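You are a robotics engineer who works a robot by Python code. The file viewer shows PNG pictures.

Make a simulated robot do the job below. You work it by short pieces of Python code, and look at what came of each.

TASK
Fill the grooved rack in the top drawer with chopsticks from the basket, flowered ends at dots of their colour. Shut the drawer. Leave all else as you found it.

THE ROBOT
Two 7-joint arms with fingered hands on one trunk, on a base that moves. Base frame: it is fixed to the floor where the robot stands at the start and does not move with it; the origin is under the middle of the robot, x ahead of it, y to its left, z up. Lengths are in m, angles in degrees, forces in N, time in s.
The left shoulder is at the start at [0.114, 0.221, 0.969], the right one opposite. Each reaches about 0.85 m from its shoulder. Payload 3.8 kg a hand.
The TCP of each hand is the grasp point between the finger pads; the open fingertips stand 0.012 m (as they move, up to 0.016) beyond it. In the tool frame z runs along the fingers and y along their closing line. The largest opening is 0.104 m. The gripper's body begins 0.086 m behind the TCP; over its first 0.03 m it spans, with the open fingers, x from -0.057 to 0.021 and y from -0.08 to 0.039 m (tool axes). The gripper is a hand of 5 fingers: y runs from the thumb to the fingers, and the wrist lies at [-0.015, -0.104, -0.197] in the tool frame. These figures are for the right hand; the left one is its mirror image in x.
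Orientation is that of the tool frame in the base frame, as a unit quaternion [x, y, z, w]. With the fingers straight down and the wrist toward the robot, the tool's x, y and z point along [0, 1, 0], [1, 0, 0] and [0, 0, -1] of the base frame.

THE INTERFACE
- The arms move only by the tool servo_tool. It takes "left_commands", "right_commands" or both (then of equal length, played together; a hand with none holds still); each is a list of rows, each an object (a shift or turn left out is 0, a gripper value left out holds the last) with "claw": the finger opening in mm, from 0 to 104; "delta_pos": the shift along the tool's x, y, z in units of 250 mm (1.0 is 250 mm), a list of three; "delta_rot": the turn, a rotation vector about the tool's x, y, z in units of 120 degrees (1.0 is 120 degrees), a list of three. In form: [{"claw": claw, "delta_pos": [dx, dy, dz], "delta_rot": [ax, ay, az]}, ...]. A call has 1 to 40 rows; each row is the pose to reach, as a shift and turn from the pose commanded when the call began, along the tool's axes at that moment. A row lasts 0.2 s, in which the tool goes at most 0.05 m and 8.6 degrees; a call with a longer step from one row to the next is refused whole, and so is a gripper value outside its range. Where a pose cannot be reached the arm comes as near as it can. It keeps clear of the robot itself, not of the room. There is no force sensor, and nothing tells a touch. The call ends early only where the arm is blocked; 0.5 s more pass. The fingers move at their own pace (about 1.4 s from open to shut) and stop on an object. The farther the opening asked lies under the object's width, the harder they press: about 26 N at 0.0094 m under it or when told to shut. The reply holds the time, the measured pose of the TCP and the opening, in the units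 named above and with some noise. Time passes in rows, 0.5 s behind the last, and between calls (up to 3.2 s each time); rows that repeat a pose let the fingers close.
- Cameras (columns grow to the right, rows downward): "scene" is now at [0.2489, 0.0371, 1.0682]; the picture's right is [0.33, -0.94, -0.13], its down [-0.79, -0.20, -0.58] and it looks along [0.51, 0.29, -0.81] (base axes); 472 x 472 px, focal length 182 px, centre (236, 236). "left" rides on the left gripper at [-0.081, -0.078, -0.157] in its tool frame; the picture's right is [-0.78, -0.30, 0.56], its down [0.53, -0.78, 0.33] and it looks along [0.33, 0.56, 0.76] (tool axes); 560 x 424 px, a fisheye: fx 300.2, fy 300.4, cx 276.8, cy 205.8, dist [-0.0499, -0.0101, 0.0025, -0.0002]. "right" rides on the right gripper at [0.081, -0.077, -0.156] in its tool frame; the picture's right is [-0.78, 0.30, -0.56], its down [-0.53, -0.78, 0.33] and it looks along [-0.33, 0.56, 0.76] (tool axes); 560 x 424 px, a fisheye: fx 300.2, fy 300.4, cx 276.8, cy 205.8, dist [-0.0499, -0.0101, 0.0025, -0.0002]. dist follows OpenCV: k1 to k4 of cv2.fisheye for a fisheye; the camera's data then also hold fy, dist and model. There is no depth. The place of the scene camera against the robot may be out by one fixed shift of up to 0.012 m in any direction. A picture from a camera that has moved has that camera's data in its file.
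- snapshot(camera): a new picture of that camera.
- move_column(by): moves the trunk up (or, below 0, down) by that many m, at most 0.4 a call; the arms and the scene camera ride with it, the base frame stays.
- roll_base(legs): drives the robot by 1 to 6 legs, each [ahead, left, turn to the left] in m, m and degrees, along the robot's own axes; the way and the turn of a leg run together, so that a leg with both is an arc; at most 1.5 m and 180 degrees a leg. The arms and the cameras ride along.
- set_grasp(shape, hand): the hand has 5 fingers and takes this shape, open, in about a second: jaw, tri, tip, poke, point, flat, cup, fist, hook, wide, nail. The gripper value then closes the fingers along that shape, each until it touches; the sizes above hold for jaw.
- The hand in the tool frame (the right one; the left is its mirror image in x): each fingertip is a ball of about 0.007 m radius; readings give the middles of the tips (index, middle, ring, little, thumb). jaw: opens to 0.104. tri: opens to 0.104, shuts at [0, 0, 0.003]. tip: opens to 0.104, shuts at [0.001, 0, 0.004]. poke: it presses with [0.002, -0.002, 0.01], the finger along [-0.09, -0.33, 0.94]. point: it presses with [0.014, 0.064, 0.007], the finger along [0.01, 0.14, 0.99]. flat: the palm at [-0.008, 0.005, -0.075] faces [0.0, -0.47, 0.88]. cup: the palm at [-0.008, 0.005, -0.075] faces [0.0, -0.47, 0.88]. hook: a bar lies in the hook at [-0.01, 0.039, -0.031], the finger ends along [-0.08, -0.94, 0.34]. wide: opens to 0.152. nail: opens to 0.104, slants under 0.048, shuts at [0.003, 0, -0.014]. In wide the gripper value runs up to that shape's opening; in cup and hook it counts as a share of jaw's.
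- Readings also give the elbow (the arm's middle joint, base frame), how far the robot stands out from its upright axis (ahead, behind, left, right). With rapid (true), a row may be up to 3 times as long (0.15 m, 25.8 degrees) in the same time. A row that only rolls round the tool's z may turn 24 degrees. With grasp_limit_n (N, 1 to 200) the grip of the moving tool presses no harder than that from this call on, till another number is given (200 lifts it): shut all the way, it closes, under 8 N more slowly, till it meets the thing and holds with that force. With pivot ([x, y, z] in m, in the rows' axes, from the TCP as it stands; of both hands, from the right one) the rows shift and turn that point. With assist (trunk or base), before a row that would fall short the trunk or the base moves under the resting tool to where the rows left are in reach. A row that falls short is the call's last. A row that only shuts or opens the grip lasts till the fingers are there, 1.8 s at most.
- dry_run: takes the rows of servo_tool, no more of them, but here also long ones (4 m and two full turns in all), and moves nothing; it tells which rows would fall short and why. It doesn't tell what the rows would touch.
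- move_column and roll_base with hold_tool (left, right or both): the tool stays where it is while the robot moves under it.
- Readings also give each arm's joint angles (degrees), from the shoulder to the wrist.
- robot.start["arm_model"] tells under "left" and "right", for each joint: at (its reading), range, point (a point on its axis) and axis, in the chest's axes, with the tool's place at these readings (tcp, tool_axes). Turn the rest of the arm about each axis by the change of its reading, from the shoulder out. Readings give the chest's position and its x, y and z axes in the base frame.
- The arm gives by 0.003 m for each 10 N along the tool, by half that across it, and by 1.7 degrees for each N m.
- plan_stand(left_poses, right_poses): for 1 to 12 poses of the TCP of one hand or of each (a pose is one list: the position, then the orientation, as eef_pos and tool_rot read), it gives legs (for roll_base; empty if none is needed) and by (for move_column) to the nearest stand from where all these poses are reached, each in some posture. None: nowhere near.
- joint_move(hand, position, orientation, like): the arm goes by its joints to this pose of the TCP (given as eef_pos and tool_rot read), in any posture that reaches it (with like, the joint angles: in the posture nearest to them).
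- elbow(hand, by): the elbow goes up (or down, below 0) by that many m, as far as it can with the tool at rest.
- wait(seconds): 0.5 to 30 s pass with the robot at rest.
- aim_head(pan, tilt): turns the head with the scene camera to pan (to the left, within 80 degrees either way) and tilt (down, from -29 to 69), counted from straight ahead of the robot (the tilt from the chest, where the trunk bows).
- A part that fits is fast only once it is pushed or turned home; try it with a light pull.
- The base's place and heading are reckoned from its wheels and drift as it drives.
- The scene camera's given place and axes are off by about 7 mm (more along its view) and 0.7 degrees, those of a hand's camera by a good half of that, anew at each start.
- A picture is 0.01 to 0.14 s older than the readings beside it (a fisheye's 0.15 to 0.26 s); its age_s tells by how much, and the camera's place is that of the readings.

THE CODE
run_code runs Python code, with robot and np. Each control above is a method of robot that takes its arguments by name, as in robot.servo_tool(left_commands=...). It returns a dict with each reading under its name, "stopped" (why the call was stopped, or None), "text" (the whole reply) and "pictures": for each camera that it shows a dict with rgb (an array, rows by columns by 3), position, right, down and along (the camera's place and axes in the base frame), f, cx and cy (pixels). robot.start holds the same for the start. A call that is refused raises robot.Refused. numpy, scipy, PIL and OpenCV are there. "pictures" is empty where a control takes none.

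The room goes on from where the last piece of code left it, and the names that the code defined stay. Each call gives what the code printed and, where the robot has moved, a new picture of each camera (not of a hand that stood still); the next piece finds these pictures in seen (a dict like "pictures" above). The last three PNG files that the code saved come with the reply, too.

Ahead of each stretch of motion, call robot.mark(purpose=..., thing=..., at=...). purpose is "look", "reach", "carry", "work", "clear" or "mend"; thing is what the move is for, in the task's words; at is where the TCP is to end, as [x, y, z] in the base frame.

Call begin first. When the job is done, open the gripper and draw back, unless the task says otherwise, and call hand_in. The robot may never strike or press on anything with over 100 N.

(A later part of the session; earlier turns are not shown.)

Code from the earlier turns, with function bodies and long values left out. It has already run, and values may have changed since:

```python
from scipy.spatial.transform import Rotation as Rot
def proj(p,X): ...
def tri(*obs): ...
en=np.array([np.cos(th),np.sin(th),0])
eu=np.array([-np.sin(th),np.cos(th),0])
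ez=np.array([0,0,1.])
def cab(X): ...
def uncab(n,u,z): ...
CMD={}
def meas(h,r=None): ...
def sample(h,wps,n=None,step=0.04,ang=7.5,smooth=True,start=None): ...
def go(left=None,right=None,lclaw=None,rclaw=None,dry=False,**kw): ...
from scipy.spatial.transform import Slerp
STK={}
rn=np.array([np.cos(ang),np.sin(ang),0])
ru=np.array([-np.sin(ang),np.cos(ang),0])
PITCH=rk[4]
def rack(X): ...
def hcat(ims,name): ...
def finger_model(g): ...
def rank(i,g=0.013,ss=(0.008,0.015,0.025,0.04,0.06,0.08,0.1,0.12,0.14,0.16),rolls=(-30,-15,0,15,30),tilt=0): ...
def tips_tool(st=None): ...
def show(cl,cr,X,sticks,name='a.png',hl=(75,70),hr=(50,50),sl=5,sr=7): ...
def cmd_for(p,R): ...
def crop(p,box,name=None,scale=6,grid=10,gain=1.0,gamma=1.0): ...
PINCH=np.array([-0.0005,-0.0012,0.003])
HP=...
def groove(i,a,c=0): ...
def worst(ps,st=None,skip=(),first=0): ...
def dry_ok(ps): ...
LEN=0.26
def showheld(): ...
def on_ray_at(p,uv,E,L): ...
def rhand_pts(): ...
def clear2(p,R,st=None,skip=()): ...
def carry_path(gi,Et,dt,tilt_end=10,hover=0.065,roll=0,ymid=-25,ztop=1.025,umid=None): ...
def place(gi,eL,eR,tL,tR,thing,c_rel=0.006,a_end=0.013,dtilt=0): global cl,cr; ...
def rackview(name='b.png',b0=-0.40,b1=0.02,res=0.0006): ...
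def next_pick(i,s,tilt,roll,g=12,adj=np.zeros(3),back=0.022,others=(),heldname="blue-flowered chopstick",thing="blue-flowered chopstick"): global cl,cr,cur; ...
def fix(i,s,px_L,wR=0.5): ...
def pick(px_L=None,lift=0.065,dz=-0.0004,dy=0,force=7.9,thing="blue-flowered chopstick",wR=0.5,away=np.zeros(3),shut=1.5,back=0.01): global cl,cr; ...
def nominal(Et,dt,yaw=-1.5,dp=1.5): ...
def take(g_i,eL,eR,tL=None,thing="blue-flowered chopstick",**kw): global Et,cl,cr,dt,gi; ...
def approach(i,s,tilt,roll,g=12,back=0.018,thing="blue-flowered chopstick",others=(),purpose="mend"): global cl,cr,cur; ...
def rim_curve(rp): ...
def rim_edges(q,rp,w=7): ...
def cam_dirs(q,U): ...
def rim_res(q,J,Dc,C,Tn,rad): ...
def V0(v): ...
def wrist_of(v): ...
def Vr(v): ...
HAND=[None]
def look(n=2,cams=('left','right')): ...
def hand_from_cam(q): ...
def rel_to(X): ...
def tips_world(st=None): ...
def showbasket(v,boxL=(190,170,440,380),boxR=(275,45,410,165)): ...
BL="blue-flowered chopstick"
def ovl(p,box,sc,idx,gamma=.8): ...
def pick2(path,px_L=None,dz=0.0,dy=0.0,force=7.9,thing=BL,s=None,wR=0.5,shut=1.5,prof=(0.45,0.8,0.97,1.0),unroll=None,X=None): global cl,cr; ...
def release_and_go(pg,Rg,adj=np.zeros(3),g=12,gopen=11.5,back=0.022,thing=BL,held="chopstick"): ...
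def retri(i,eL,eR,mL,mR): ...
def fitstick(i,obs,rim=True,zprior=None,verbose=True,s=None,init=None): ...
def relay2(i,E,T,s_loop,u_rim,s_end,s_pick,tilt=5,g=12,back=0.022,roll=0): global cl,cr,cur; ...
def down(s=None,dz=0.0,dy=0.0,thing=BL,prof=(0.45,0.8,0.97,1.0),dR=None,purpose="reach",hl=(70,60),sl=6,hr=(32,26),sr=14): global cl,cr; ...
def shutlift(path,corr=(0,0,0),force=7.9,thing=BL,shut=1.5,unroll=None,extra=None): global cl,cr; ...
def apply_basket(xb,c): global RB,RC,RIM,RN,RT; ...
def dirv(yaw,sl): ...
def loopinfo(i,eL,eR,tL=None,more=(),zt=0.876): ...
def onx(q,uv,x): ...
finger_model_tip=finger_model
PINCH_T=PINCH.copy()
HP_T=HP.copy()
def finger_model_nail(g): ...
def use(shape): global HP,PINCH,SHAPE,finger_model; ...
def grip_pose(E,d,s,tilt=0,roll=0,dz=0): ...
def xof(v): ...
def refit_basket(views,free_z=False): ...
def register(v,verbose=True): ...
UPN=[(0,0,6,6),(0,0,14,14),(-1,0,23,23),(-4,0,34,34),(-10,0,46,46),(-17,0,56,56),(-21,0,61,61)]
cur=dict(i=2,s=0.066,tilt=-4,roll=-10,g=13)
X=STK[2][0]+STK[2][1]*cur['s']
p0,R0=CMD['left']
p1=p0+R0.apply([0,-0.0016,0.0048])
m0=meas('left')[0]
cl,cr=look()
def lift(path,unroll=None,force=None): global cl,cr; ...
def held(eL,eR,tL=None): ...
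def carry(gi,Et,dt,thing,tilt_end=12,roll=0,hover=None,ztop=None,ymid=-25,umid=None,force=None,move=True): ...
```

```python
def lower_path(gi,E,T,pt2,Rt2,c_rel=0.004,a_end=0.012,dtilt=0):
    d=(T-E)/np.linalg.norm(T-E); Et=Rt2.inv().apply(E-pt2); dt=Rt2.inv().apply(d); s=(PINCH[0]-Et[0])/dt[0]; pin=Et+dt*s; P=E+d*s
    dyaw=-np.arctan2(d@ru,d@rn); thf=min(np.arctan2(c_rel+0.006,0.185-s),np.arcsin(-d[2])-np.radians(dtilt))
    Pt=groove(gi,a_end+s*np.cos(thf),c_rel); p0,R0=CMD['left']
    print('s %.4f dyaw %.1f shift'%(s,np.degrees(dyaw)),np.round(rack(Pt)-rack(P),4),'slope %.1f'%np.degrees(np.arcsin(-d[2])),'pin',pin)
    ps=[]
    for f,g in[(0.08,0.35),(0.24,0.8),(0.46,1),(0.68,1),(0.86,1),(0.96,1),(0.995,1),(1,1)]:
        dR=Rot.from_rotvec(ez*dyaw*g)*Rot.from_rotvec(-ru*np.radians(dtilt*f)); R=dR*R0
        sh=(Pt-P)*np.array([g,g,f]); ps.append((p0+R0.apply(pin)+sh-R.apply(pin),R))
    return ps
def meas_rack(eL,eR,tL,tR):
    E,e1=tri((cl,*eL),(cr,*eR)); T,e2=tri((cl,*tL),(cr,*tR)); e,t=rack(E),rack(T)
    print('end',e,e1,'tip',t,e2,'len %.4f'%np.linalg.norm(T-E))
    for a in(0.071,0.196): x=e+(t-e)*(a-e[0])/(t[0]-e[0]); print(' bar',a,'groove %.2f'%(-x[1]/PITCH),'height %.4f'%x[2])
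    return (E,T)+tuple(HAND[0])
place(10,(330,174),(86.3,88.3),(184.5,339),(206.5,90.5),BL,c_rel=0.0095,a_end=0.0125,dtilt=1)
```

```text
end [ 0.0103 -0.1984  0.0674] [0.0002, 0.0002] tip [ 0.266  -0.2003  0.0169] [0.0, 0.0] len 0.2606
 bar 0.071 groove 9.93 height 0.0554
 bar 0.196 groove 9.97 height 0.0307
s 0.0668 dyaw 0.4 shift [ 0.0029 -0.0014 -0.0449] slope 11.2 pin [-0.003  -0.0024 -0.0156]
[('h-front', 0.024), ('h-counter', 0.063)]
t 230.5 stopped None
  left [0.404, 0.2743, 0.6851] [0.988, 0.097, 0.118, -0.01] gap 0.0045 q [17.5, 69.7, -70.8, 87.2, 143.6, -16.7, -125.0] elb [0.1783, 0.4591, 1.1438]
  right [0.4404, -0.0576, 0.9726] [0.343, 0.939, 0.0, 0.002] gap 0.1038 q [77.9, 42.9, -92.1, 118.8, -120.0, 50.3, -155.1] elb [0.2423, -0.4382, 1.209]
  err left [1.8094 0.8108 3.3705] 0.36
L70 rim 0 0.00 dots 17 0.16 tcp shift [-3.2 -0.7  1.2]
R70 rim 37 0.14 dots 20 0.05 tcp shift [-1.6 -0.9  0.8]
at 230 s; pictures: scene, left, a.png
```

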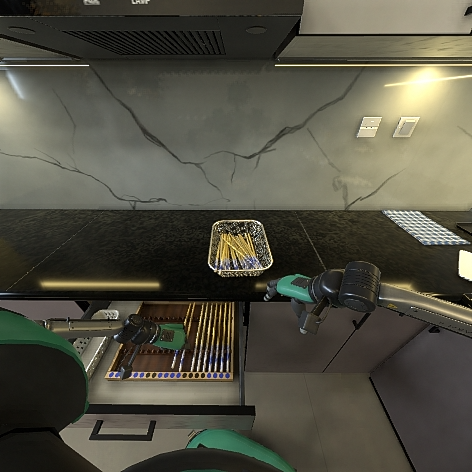

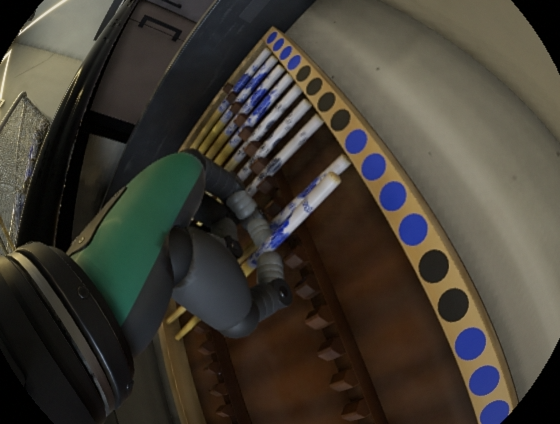

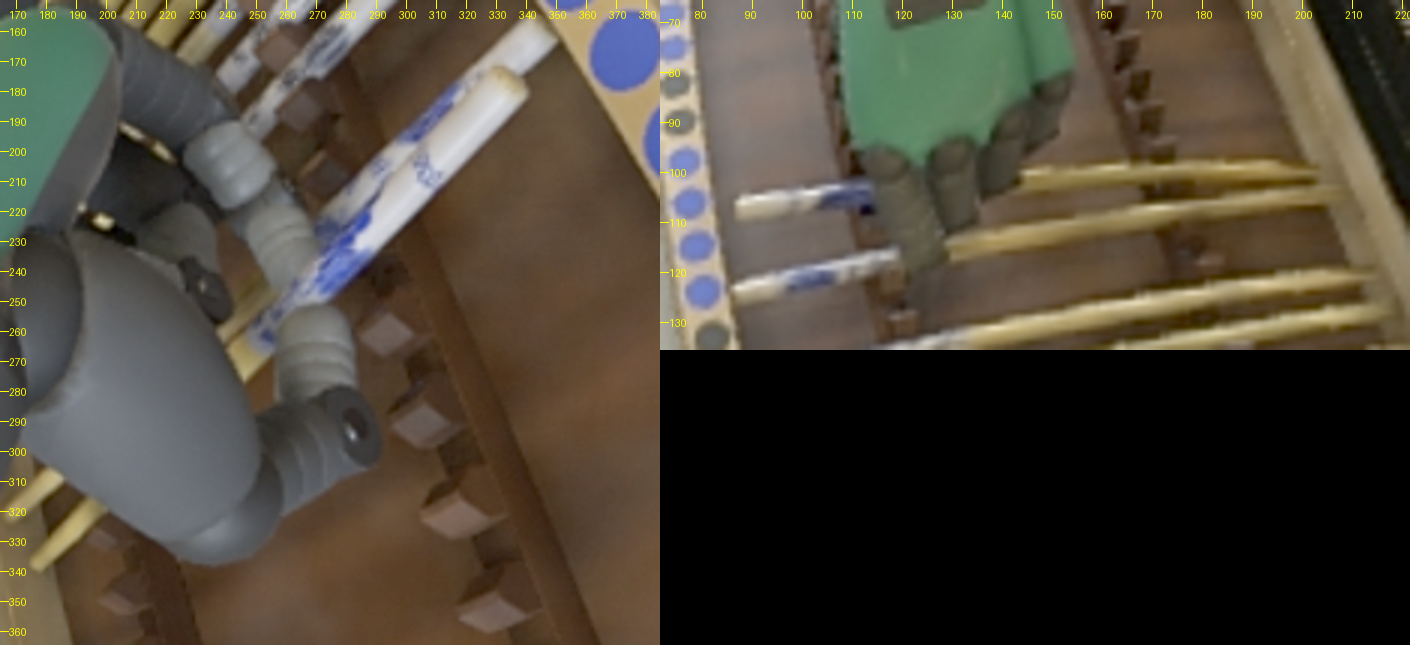

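```python
_=meas_rack((335.5,176),(87,107.5),(175.5,338.5),(203,101))
rank(1,0.013,(0.06,0.066,0.072),(-55,-50,-45,-40,-35),0)
rank(0,0.013,(0.06,0.066,0.072),(-35,-30,-25,-20,-15),0)
hcat([ovl(Vr('L68'),(160,260,380,400),4.2,list(STK)),ovl(cr,(275,45,390,135),7,list(STK),.9)],'c.png')
print({j:m['range'] for j,m in enumerate(robot.start['arm_model']['left']['joints'])} if 'joints' in robot.start['arm_model']['left'] else robot.start['arm_model']['left'].keys())
```

```text
end [ 0.0153 -0.2002  0.0162] [0.0002, 0.0002] tip [ 0.2732 -0.202  -0.0158] [0.0023, 0.0023] len 0.2599
 bar 0.071 groove 10.01 height 0.0093
 bar 0.196 groove 10.06 height -0.0062
stick 1 rolls (-55, -50, -45, -40, -35)
  s 0.06  -1.5(-1)  -0.1(-1)   0.9(-1)   2.1(-1)   1.6(0)
  s 0.066   4.1(-1)   5.4(0)   4.2(0)   3.0(0)   1.8(0)
  s 0.072   6.8(0)   5.6(0)   4.4(0)   3.2(0)   2.0(0)
stick 0 rolls (-35, -30, -25, -20, -15)
  s 0.06  -2.7(1)  -4.1(1)  -5.6(1)  -7.3(1)  -8.9(1)
  s 0.066  -2.5(1)  -3.9(1)  -5.5(1)  -7.1(1)  -8.6(1)
  s 0.072  -2.4(1)  -3.9(1)  -5.6(1)  -7.2(1)  -8.8(1)
dict_keys(['at', 'range', 'point', 'axis', 'slides', 'tcp', 'tool_axes'])
at 230 s; pictures: c.png
```

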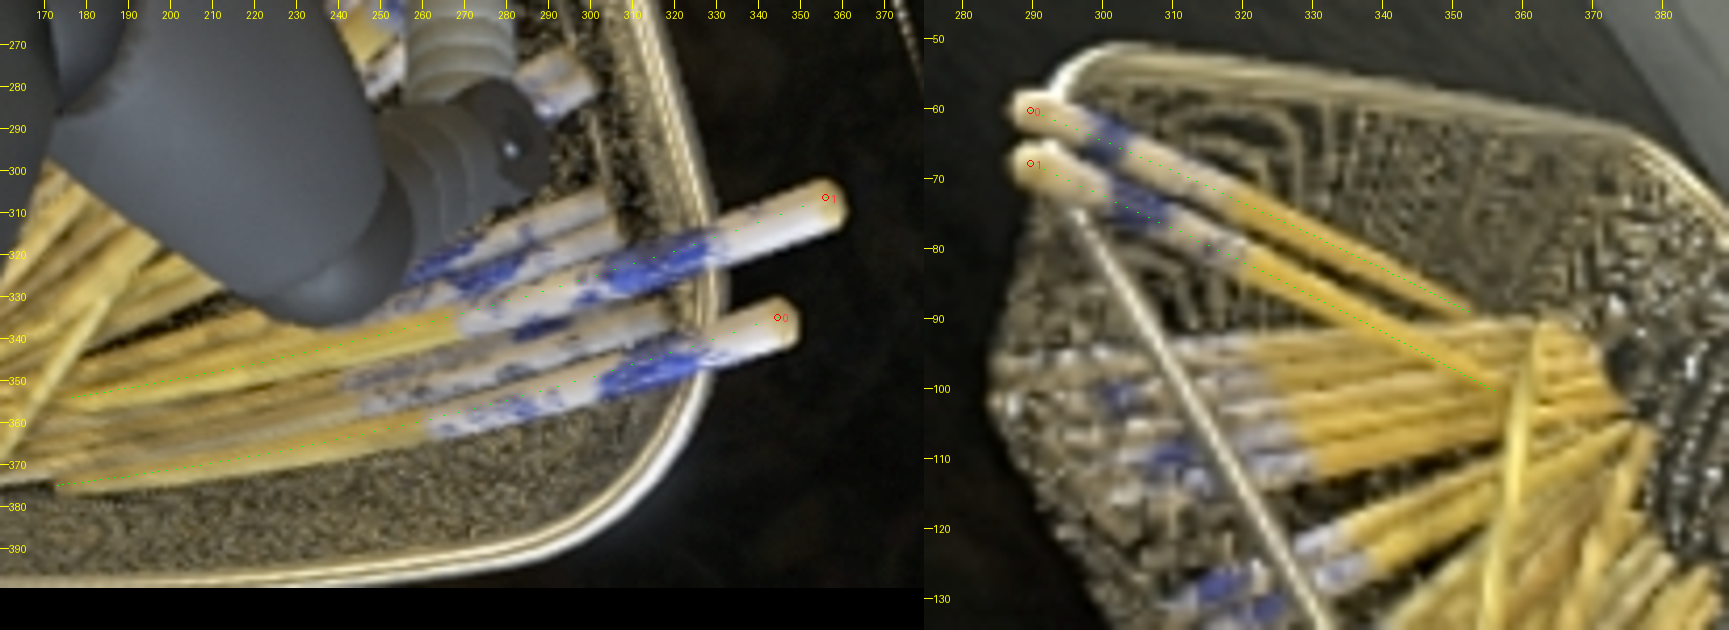

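```python
print(robot.start['arm_model']['left']['range'])
def use(shape):
    global finger_model,PINCH,HP,SHAPE
    SHAPE=shape
    if shape=='nail': finger_model=finger_model_nail; PINCH=np.array([-0.0035,-0.0015,-0.0143]); HP=np.vstack([HP_T[HP_T[:,2]<-0.03],finger_model_nail(0.012)[::2]])
    else: finger_model=finger_model_tip; PINCH=PINCH_T; HP=HP_T
use('nail')
def to_basket(pg,Rg,back=0.024,start=None):
    p0,R0=start or CMD['left']; c0=cab(p0); pp,Rp=cmd_for(pg-back*Rg.apply([0,0,1]),Rg); c1=cab(pp); sl=Slerp([0,1],Rot.concatenate([R0,Rp]))
    n1=min(c0[0],-0.115); dz=PINCH[2]-0.003
    w=[(p0+ez*0.02,R0),(uncab(n1,c0[1]+(c1[1]-c0[1])*0.2,0.80+dz),sl(0.1)),(uncab(-0.11,c0[1]+(max(c1[1],-0.27)-c0[1])*0.55,0.915+dz),sl(0.35)),(uncab(-0.04,c0[1]+(c1[1]-c0[1])*0.88,0.998+dz),sl(0.7)),
       (uncab(max(c1[0]-0.025,0.0),cab(pp-0.03*Rg.apply([0,0,1]))[1],max(c1[2]+0.03,0.988+dz)),sl(0.97))]
    a=sample('left',w[:1],n=2,start=(p0,R0)); a[0]=(p0+ez*0.007,R0)
    b=sample('left',w[1:]+[(pp,Rp)],step=0.044,ang=7.5,start=w[0])
    pl,Rl=b[-2]; b=b[:-1]+[(pl+(pp-pl)*f,Rp) for f in(0.6,0.9,0.985,1,1)]
    return a+b
next_pick(1,0.066,0,-40,g=13,adj=-0.002*rn-0.002*ez,back=0.018,others=(0,),heldname=BL,thing=BL)
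rackview('b.png')
```

```text
[[-66.0, 170.0], [-23.0, 147.0], [-147.0, 147.0], [2.0, 144.0], [-164.0, 164.0], [-115.0, 115.0], [-172.0, 172.0]]
room (np.float64(0.0009151404292101805), np.int64(0))
[('h-counter', 0.058), ('h-rhand', 0.086), ('h-front', 0.086)]
t 235.9 stopped None
  left [0.6101, 0.1573, 0.9403] [0.945, -0.002, -0.033, -0.324] gap 0.014 q [76.4, 32.6, -81.5, 64.2, 79.7, -87.5, -49.9] elb [0.3733, 0.3009, 1.2015]
  right [0.4404, -0.0575, 0.9726] [0.343, 0.939, 0.0, 0.002] gap 0.1038 q [78.0, 42.9, -92.0, 118.9, -119.9, 50.4, -155.1] elb [0.238, -0.4387, 1.2058]
  err left [-0.0281 -0.0593  1.4944] 0.21
[[-0.0029  0.0137 -0.0146]
 [-0.0035 -0.0143 -0.0156]]
L71 rim 76 0.21 dots 20 0.10 tcp shift [-1.9 -1.9  0.2]
R71 rim 29 0.25 dots 20 0.03 tcp shift [-1.1 -0.8  0.8]
rel [ 0.0016 -0.0007  0.0203]
at 236 s; pictures: scene, left, a.png, b.png
```

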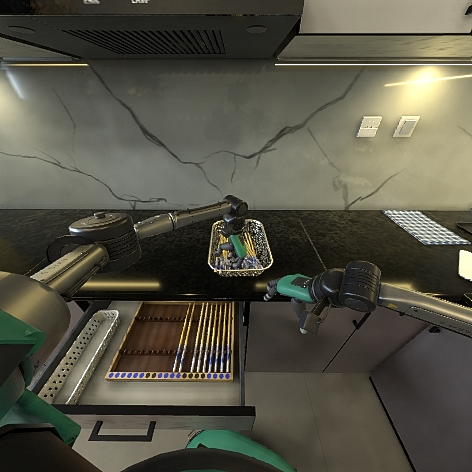

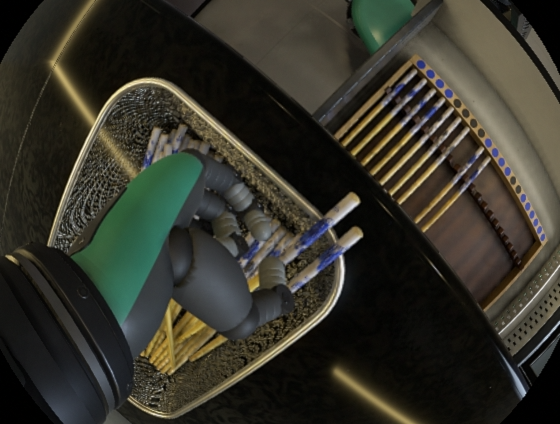

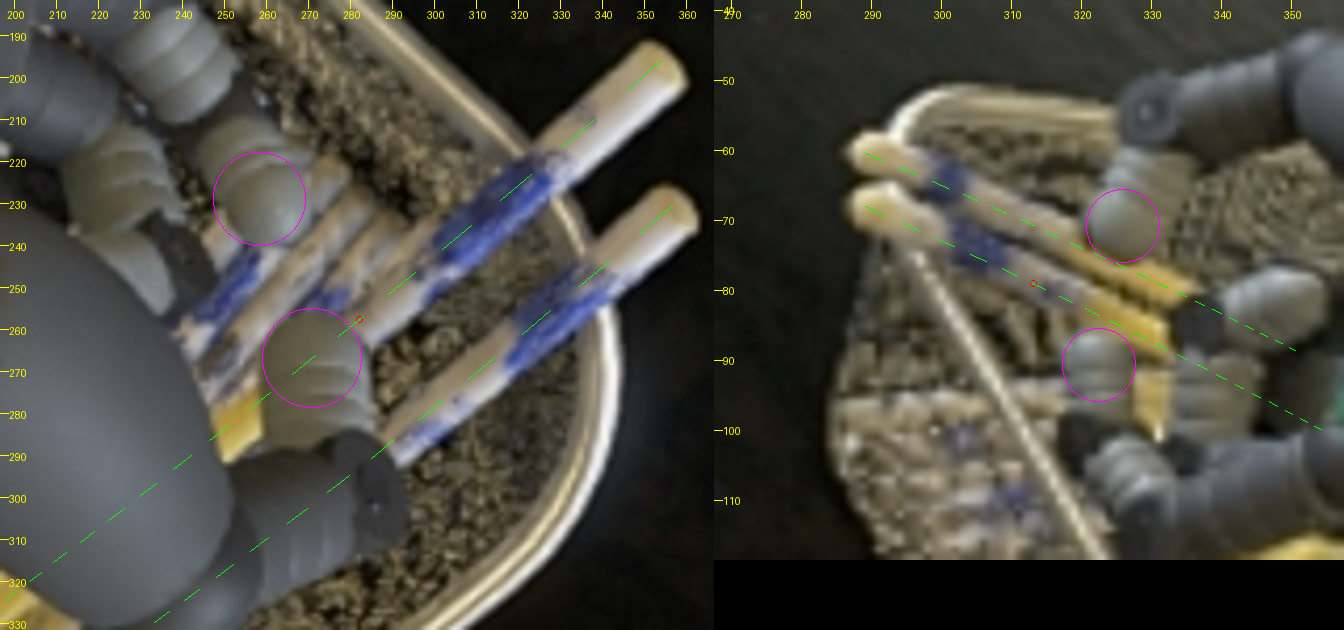

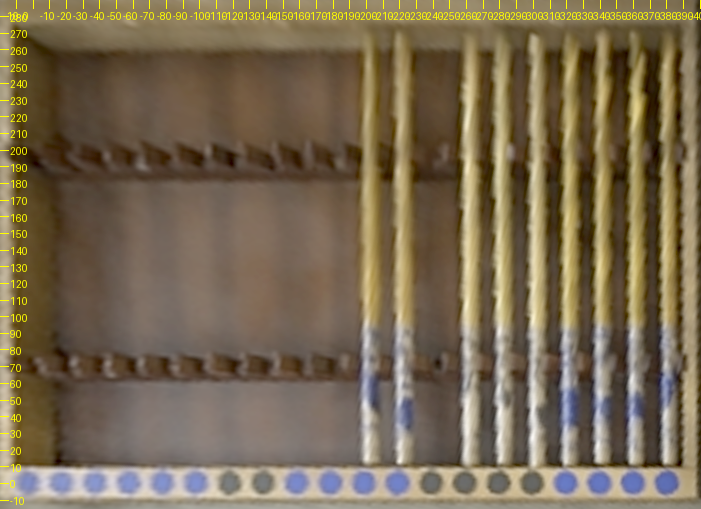

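```python
def grip(path=None,dy=0.0,dz=0.0,s=None,force=5,thing=BL,prof=(0.45,0.82,0.98,1.0,1.0),unroll=None,X=None,dR=None,shut=0):
    global cl,cr
    i=cur['i']; s=cur['s']=s or cur['s']; X=STK[i][0]+STK[i][1]*s if X is None else X; rel=rel_to(X)+[0,dy,dz]; print('rel',rel)
    p0,R0=CMD['left']; R1=R0 if dR is None else dR*R0; p1=p0+R0.apply(rel+PINCH)-R1.apply(PINCH); lat=R0.apply([rel[0],rel[1],0]); ax=p1-p0-lat
    sl_=Slerp([0,1],Rot.concatenate([R0,R1])); ps=[(p0+lat*min(1,f*2)+ax*f,sl_(min(1,f*1.3))) for f in prof]; m0=meas('left')[0]
    robot.mark(purpose="reach",thing=thing,at=list(X)); go(left=ps+[ps[-1]],lclaw=[None]*len(ps)+[shut],grasp_limit_n=force)
    t=tips_tool(); w=np.linalg.norm(t[0]-t[1]); print('short by',np.round(R1.inv().apply((p1-p0)-(meas('left')[0]-m0))*1000,1),'tips',t,'apart %.4f'%w)
    if w>0.0165 and path is not None: lift(path,unroll); return True
    cl,cr=look(); show(cl,cr,X,[STK[i]],hl=(70,70),sl=5.6,hr=(30,28),sr=14); print(rel_to(X)); return False
grip(UPN,dy=-0.0005,dz=0.0002)
```

```text
rel [ 0.0016 -0.0012  0.0205]
t 238.1 stopped None
  left [0.6139, 0.1719, 0.9269] [0.945, -0.002, -0.033, -0.324] gap 0.0048 q [75.0, 33.6, -81.5, 63.2, 79.3, -86.1, -51.9] elb [0.3668, 0.3045, 1.1916]
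  right [0.4404, -0.0576, 0.9726] [0.343, 0.939, 0.0, 0.002] gap 0.1038 q [78.0, 42.9, -92.0, 118.9, -119.9, 50.4, -155.1] elb [0.238, -0.4387, 1.2058]
  err left [3.4242 0.9701 3.6055] 0.21
short by [-3.3  2.2  1.2] tips [[-0.0038  0.0084 -0.0138]
 [-0.0022 -0.0112 -0.0163]] apart 0.0198
t 240.0 stopped None
  left [0.5928, 0.1601, 0.9838] [0.996, 0.093, -0.001, -0.015] gap 0.0038 q [64.5, 57.3, -64.8, 85.2, 102.5, -66.7, -52.5] elb [0.2936, 0.413, 1.1926]
  right [0.4404, -0.0578, 0.9725] [0.343, 0.939, 0.0, 0.002] gap 0.1038 q [78.1, 43.0, -91.9, 119.0, -119.8, 50.6, -155.1] elb [0.2368, -0.441, 1.2055]
  err left [1.8133 1.6176 1.4643] 0.12
[[-0.0044  0.0083 -0.0135]
 [-0.0033 -0.0113 -0.0159]]
L72 rim 61 0.09 dots 9 0.07 tcp shift [-3.5  2.3 -0.7]
R72 rim 24 0.29 dots 20 0.06 tcp shift [-1.2 -0.4  0.8]
at 240 s; pictures: scene, left, a.png
```

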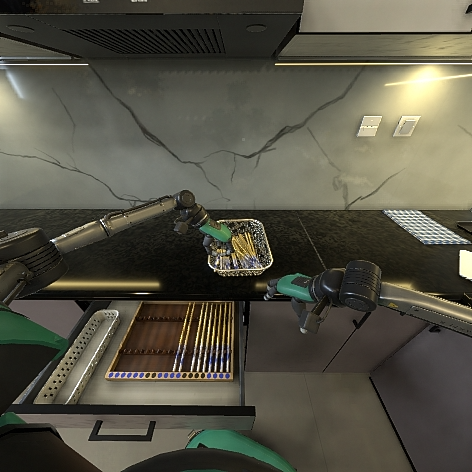

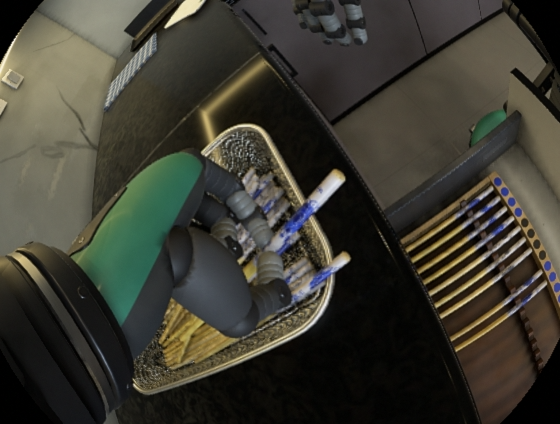

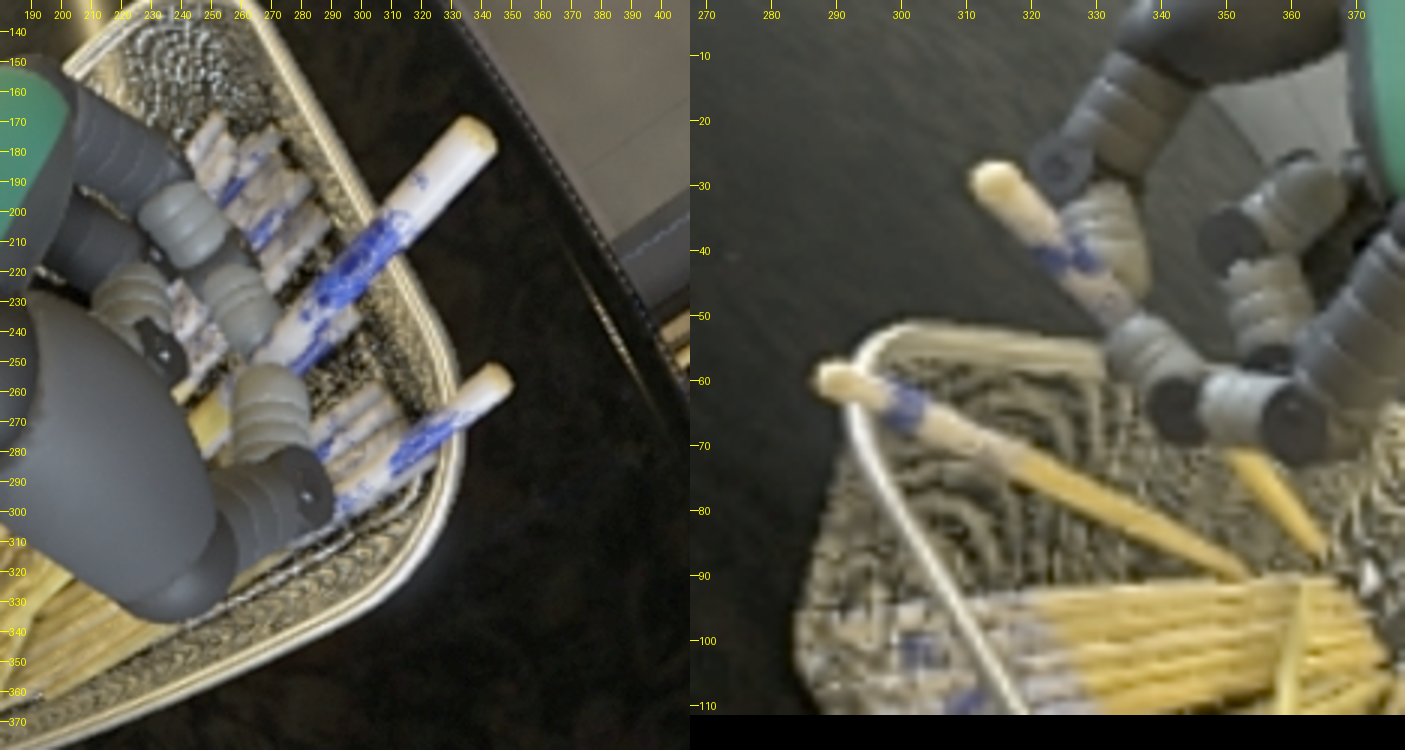

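```python
del STK[1]
Et,dt=held((339,173),(314.3,29))
for g_ in (8,6,4,2,0):
    print('groove',g_); carry(g_,Et,dt,BL,tilt_end=13,move=False)
take(9,(339,173),(314.3,29),thing=BL,tilt_end=13)
```

```text
end in tool [-0.0664  0.0005 -0.0376] [0.0016, 0.0016] s 0.0669 yaw -1.8 pitch 20.7 tip [ 0.2201 -0.2201  0.9306] tip px [179.3455 341.2687]
groove 8
hover 0.045 ztop 1.017 [('s-counter', 0.013), ('s-basket', 0.024), ('s-front', 0.029), ('h-front', 0.037)]
groove 6
hover 0.045 ztop 1.017 [('s-counter', 0.014), ('s-basket', 0.023), ('s-front', 0.029), ('h-front', 0.037)]
groove 4
hover 0.045 ztop 1.017 [('s-counter', 0.014), ('s-basket', 0.023), ('s-front', 0.029), ('h-front', 0.037)]
groove 2
hover 0.045 ztop 1.017 [('s-counter', 0.013), ('s-basket', 0.023), ('s-front', 0.029), ('h-front', 0.037)]
groove 0
hover 0.045 ztop 1.017 [('s-counter', 0.011), ('s-basket', 0.023), ('s-front', 0.03), ('h-front', 0.037)]
end in tool [-0.0664  0.0005 -0.0376] [0.0016, 0.0016] s 0.0669 yaw -1.8 pitch 20.7 tip [ 0.2201 -0.2201  0.9306] tip px [179.3455 341.2687]
hover 0.050 ztop 1.021 [('s-counter', 0.015), ('s-basket', 0.024), ('s-front', 0.033), ('s-ends', 0.039)]
t 244.2 stopped None
  left [0.3975, 0.294, 0.7302] [0.99, 0.085, 0.112, -0.008] gap 0.0035 q [37.7, 79.9, -92.5, 95.9, 155.8, -17.1, -131.5] elb [0.1845, 0.4773, 1.1988]
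  right [0.4403, -0.0575, 0.9728] [0.343, 0.939, 0.0, 0.002] gap 0.1038 q [78.3, 43.0, -91.8, 119.2, -119.6, 50.7, -155.0] elb [0.239, -0.4402, 1.2069]
  err left [2.227  0.1614 2.1285] 0.26
[[-0.0044  0.0083 -0.0135]
 [-0.0033 -0.0113 -0.0159]]
L73 rim 0 0.00 dots 19 0.08 tcp shift [-1.9  0.1  0.4]
R73 rim 40 0.17 dots 20 0.04 tcp shift [-1.1 -0.8  0.7]
at 244 s; pictures: scene, left, a.png
```

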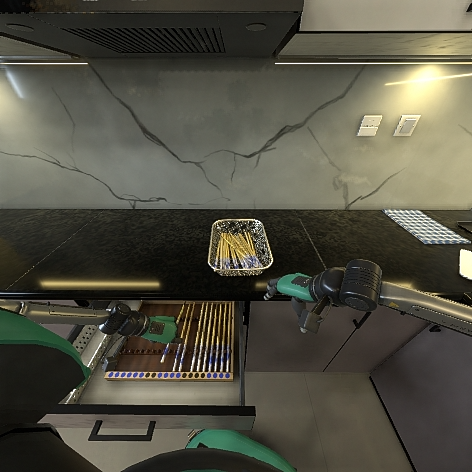

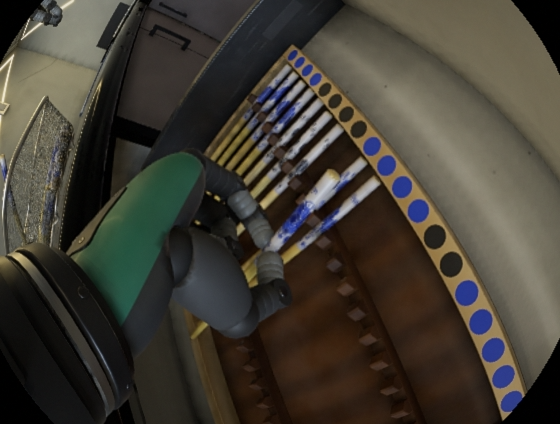

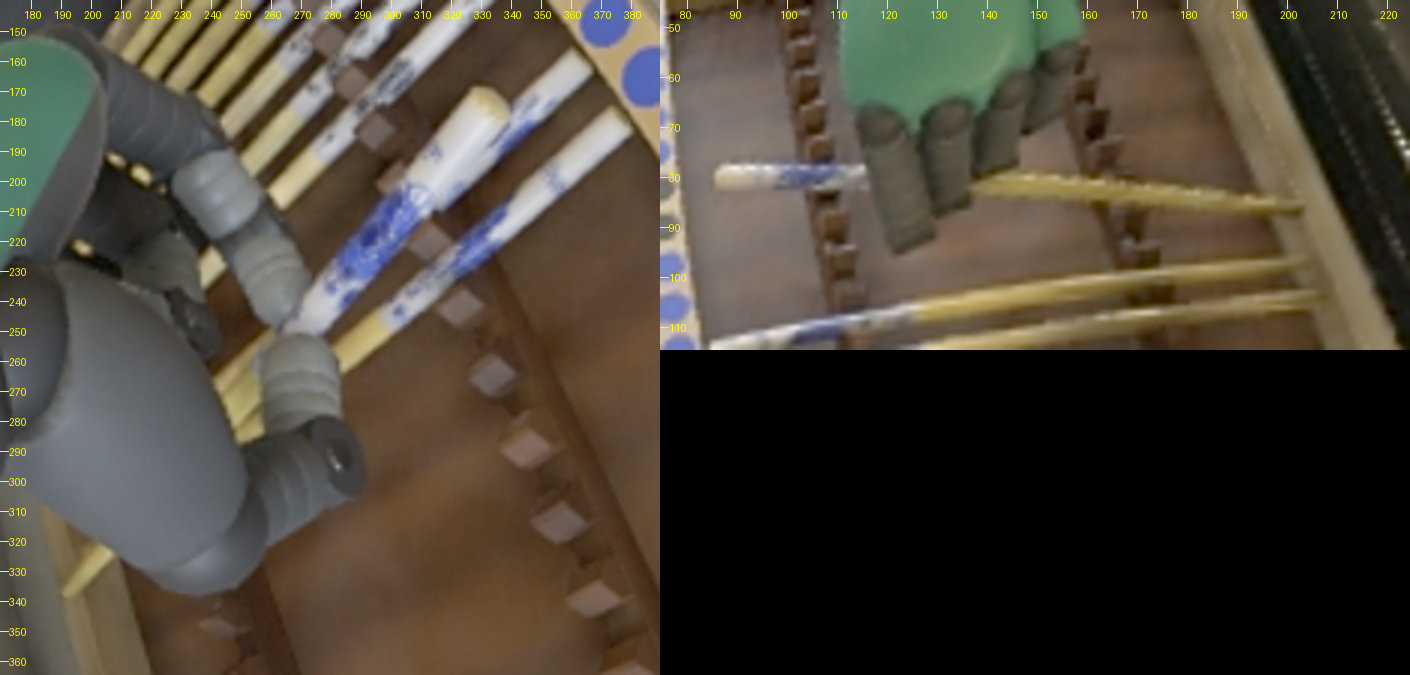

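```python
def place(gi,eL,eR,tL,tR,thing,c_rel=0.006,a_end=0.013,dtilt=0):
    global cl,cr
    E,T,pt2,Rt2=meas_rack(eL,eR,tL,tR)
    ps=lower_path(gi,E,T,pt2,Rt2,c_rel=c_rel,a_end=a_end,dtilt=dtilt); wo=worst(ps); print(wo[:2])
    if wo[0][1]<0.002: print('TOO CLOSE, not moved'); return
    if not dry_ok(ps): return
    robot.mark(purpose="carry",thing=thing,at=list(ps[-1][0]))
    go(left=ps); print(tips_tool()); cl,cr=look()
    c=proj(cr,groove(gi,0.14,0.0)); x,y=int(c[0]),int(c[1])
    hcat([crop(cl,(160,150,380,365),None,3.4,10,gamma=.6),crop(cr,(x-75,max(0,y-35),x+75,y+35),None,6,10,gamma=.6)],'a.png')
place(9,(332.5,173),(86,79.8),(191,337),(202.5,86.3),BL,c_rel=0.0085,a_end=0.0118,dtilt=1)
```

```text
end [ 0.0133 -0.1777  0.065 ] [0.0003, 0.0003] tip [ 0.2667 -0.1839  0.0107] [0.0001, 0.0001] len 0.2592
 bar 0.071 groove 8.94 height 0.0526
 bar 0.196 groove 9.09 height 0.0259
s 0.0683 dyaw 1.4 shift [-0.0004 -0.001  -0.0422] slope 12.1 pin [-0.0035 -0.0019 -0.0127]
[('h-front', 0.021), ('h-counter', 0.064)]
t 246.0 stopped None
  left [0.3954, 0.2916, 0.6889] [0.988, 0.097, 0.119, -0.01] gap 0.0034 q [17.9, 72.2, -72.9, 87.4, 153.2, -17.6, -133.9] elb [0.1789, 0.4645, 1.157]
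  right [0.4401, -0.0574, 0.9728] [0.342, 0.94, 0.0, 0.003] gap 0.1038 q [77.9, 42.9, -92.0, 118.9, -119.9, 50.4, -155.1] elb [0.2392, -0.4383, 1.2055]
  err left [ 0.1424 -1.3853  2.9286] 0.29
[[-0.0046  0.0071 -0.0133]
 [-0.0033 -0.0113 -0.0159]]
L74 rim 0 0.00 dots 18 0.11 tcp shift [-0.7  0.5  1.8]
R74 rim 51 0.19 dots 20 0.04 tcp shift [-0.9 -0.8  0.7]
at 246 s; pictures: scene, left, a.png
```

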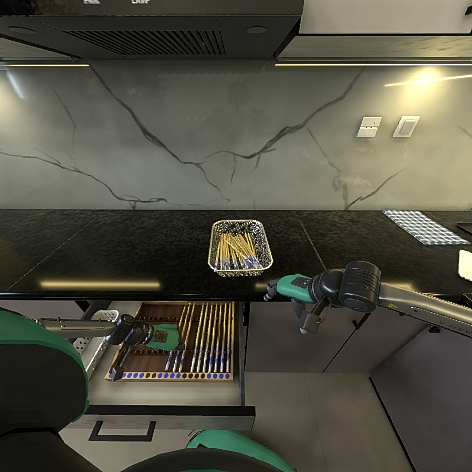

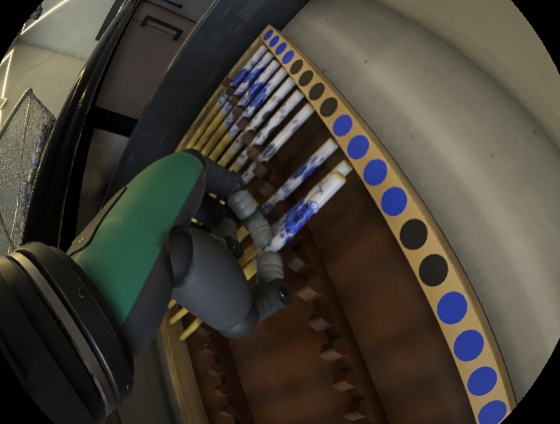

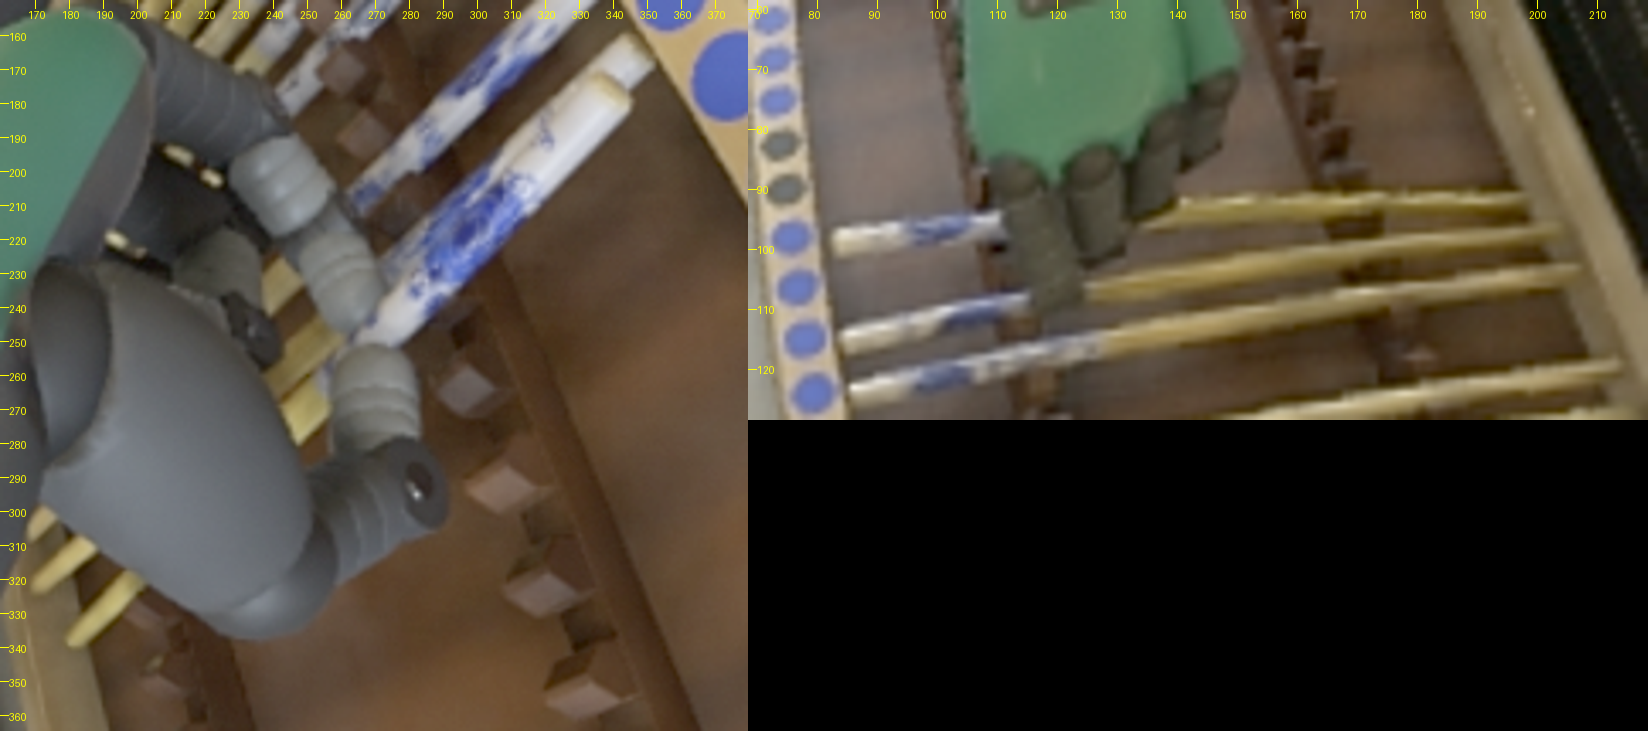

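```python
_=meas_rack((340.5,175.5),(83,99),(180.5,338),(199,92.8))
rank(0,0.013,(0.06,0.066,0.072),(-40,-35,-30,-25,-20,-15),0)
```

```text
end [ 0.0114 -0.1805  0.0182] [0.0, 0.0] tip [ 0.2706 -0.1816 -0.0145] [0.0, 0.0] len 0.2612
 bar 0.071 groove 9.02 height 0.0107
 bar 0.196 groove 9.05 height -0.0051
stick 0 rolls (-40, -35, -30, -25, -20, -15)
  s 0.06  11.4(-1)   9.2(-1)   6.7(-1)   4.2(-1)   1.7(-1)  -1.2(-1)
  s 0.066  10.6(-1)   8.1(-1)   5.6(-1)   3.1(-1)   0.3(-1)  -2.5(-1)
  s 0.072   9.3(-1)   6.8(-1)   4.3(-1)   1.6(-1)  -1.2(-1)  -4.0(-1)
at 246 s; pictures: none, as the robot has not moved
```

```python
next_pick(0,0.064,2,-28,g=13,adj=0.0013*rn-0.002*ez,back=0.018,heldname=BL,thing=BL)
rackview('b.png')
```

```text
room (np.float64(0.005053235085443908), np.int64(-1))
[('h-counter', 0.058), ('h-front', 0.089), ('h-rhand', 0.111)]
t 251.3 stopped None
  left [0.6182, 0.1797, 0.9403] [0.972, 0.05, -0.013, -0.228] gap 0.0129 q [67.3, 41.2, -66.6, 70.6, 78.6, -83.1, -51.2] elb [0.3434, 0.3435, 1.1739]
  right [0.4403, -0.0574, 0.9727] [0.342, 0.94, -0.001, 0.003] gap 0.1038 q [78.1, 42.9, -91.9, 119.0, -119.8, 50.5, -155.1] elb [0.2406, -0.4391, 1.2081]
  err left [0.9229 0.5627 2.4119] 0.33
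[[-0.0026  0.0145 -0.0136]
 [-0.0013 -0.0141 -0.0134]]
L75 rim 96 0.19 dots 14 0.12 tcp shift [-2.6 -1.5  2.5]
R75 rim 28 0.21 dots 20 0.03 tcp shift [-1.  -0.9  0.8]
rel [0.0018 0.0009 0.0207]
at 251 s; pictures: scene, left, a.png, b.png
```

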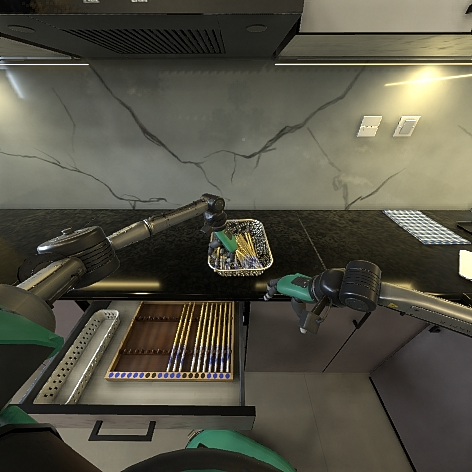

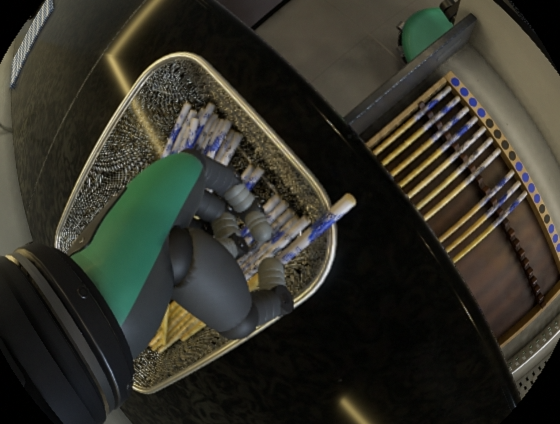

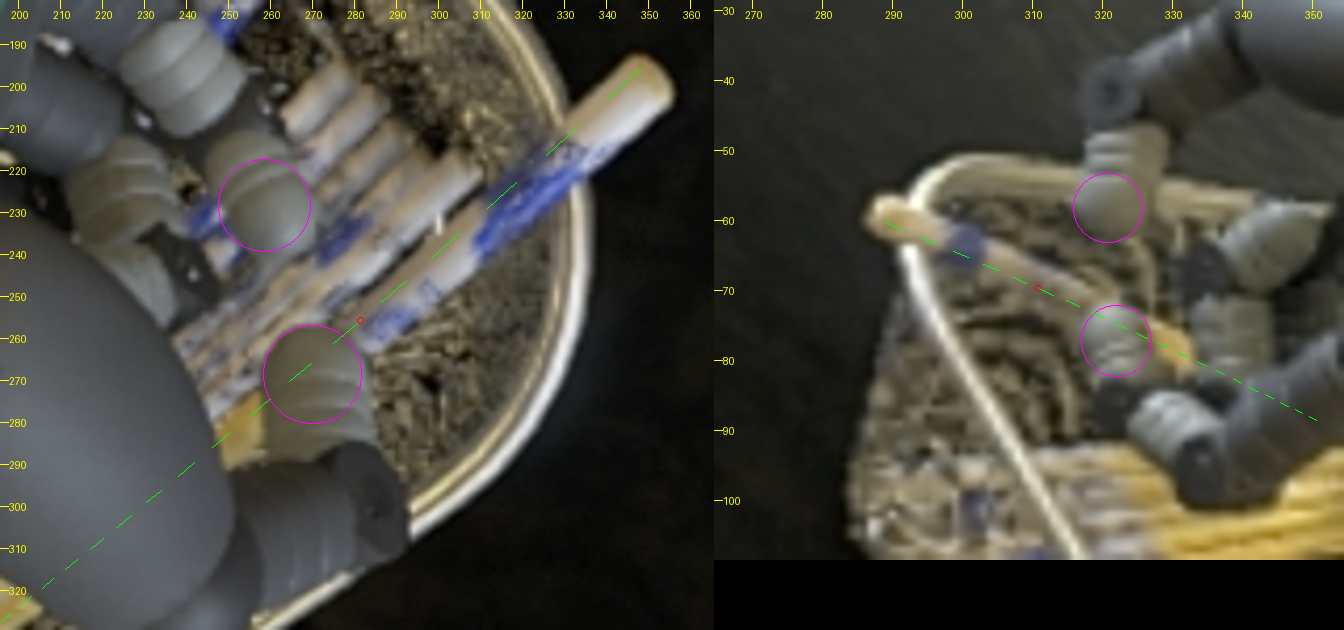

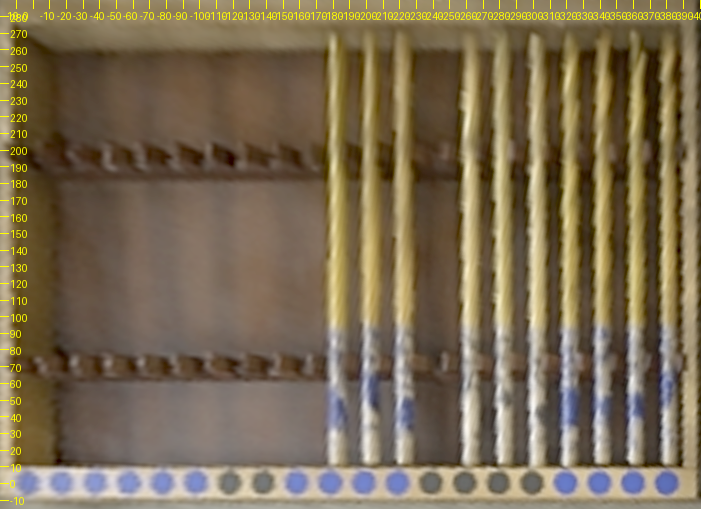

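```python
fitstick(0,[(cl,351.5,197,0),(cr,289,59.5,0),(cl,284,257.7,None),(cr,312,69,None),(cr,329,77,None)],rim=True,zprior=[(LEN,0.882,0.003)])
grip(UPN,dz=-0.0003)
```

```text
0 [ 0.0079 -0.2109  0.9522] yaw 2.9 slope 15.3 tip [ 0.2583 -0.1981  0.8836]
 chi 1.6 moved [-0.4  2.3 -0.2] rel [ 0.0012 -0.001   0.0219]
rel [ 0.0012 -0.001   0.0216]
t 253.4 stopped None
  left [0.6183, 0.191, 0.9213] [0.972, 0.049, -0.012, -0.23] gap 0.0051 q [65.6, 41.4, -66.6, 68.9, 78.3, -81.1, -53.3] elb [0.3399, 0.3458, 1.1689]
  right [0.4404, -0.0576, 0.9726] [0.342, 0.94, -0.001, 0.003] gap 0.1038 q [78.1, 42.9, -91.9, 119.0, -119.8, 50.5, -155.1] elb [0.2406, -0.4391, 1.2081]
  err left [0.9306 1.1574 2.2172] 0.19
short by [-0.1  0.4 -0.4] tips [[-0.0044  0.0066 -0.0142]
 [-0.0037 -0.0105 -0.0166]] apart 0.0173
t 255.3 stopped None
  left [0.5994, 0.1787, 0.9821] [0.993, 0.119, 0.019, -0.001] gap 0.0001 q [55.7, 58.5, -53.8, 86.1, 99.1, -66.4, -53.1] elb [0.2793, 0.4185, 1.1751]
  right [0.4404, -0.0576, 0.9726] [0.342, 0.94, -0.001, 0.003] gap 0.1038 q [78.1, 43.0, -91.9, 119.0, -119.7, 50.6, -155.1] elb [0.2406, -0.4391, 1.2081]
  err left [ 1.1849 -0.84    2.7104] 0.32
[[-0.005   0.0027 -0.014 ]
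 [-0.0019 -0.0087 -0.0164]]
L76 rim 67 0.11 dots 7 0.07 tcp shift [-2.5  0.7 -1.2]
R76 rim 27 0.22 dots 20 0.03 tcp shift [-1.1 -0.7  0.7]
at 255 s; pictures: scene, left, a.png
```

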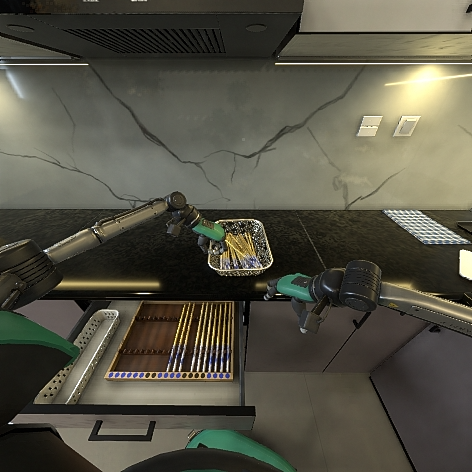

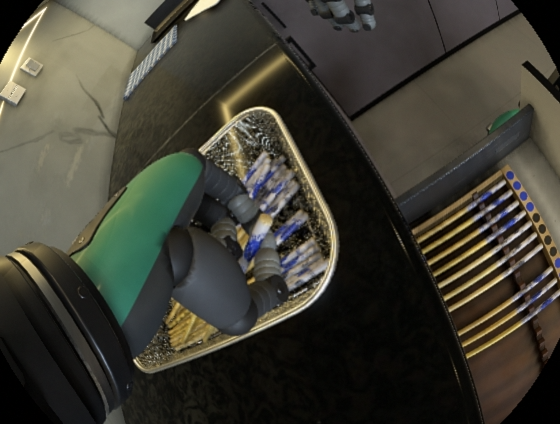

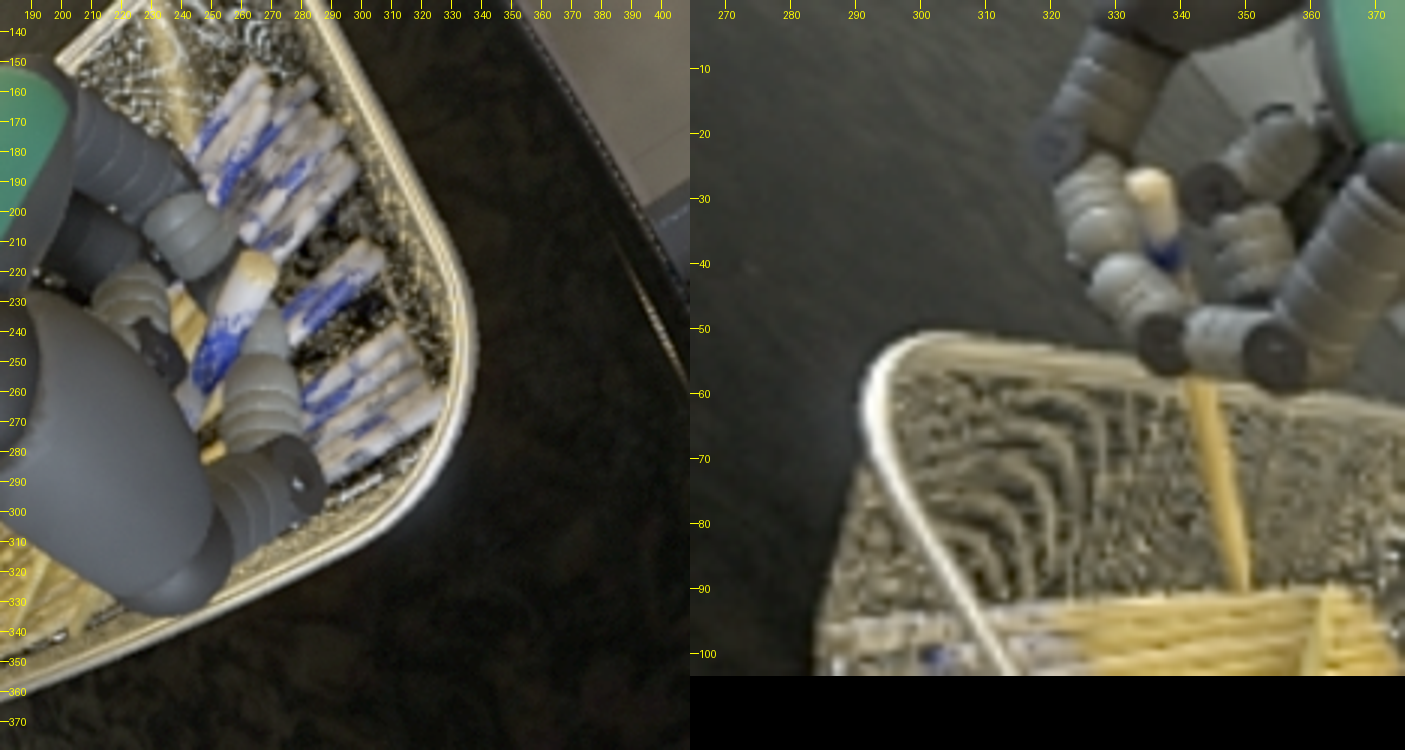

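```python
fitstick(0,[(cl,266,217.5,0),(cr,335,28,0),(cl,244,265,None),(cr,343,60,None),(cr,349.3,89,None)],rim=False,zprior=[(LEN,0.881,0.003)],s=0.04,init=(uncab(0.01,-0.21,1.03),dirv(2,33)))
p,R=HAND[0]; Et_=R.inv().apply(STK[0][0]-p); dt_=R.inv().apply(STK[0][1]); tp=tips_tool().mean(0); s=(tp-Et_)@dt_; print('s at the tips %.3f'%s,'offset',Et_+dt_*s-tp,'hand',cab(p))
hcat([ovl(cl,(150,190,350,380),4.4,list(STK)),ovl(cr,(275,15,390,125),7,list(STK),.9)],'c.png')
```

```text
0 [ 0.0292 -0.2098  1.0195] yaw 5.6 slope 30.5 tip [ 0.2521 -0.1881  0.8875]
 chi 2.4 moved [19.9  2.3 -9. ] rel [ 0.0151 -0.0002 -0.0032]
s at the tips 0.029 offset [ 0.0056  0.002  -0.0084] hand [ 0.0527 -0.2086  0.9813]
at 255 s; pictures: c.png
```

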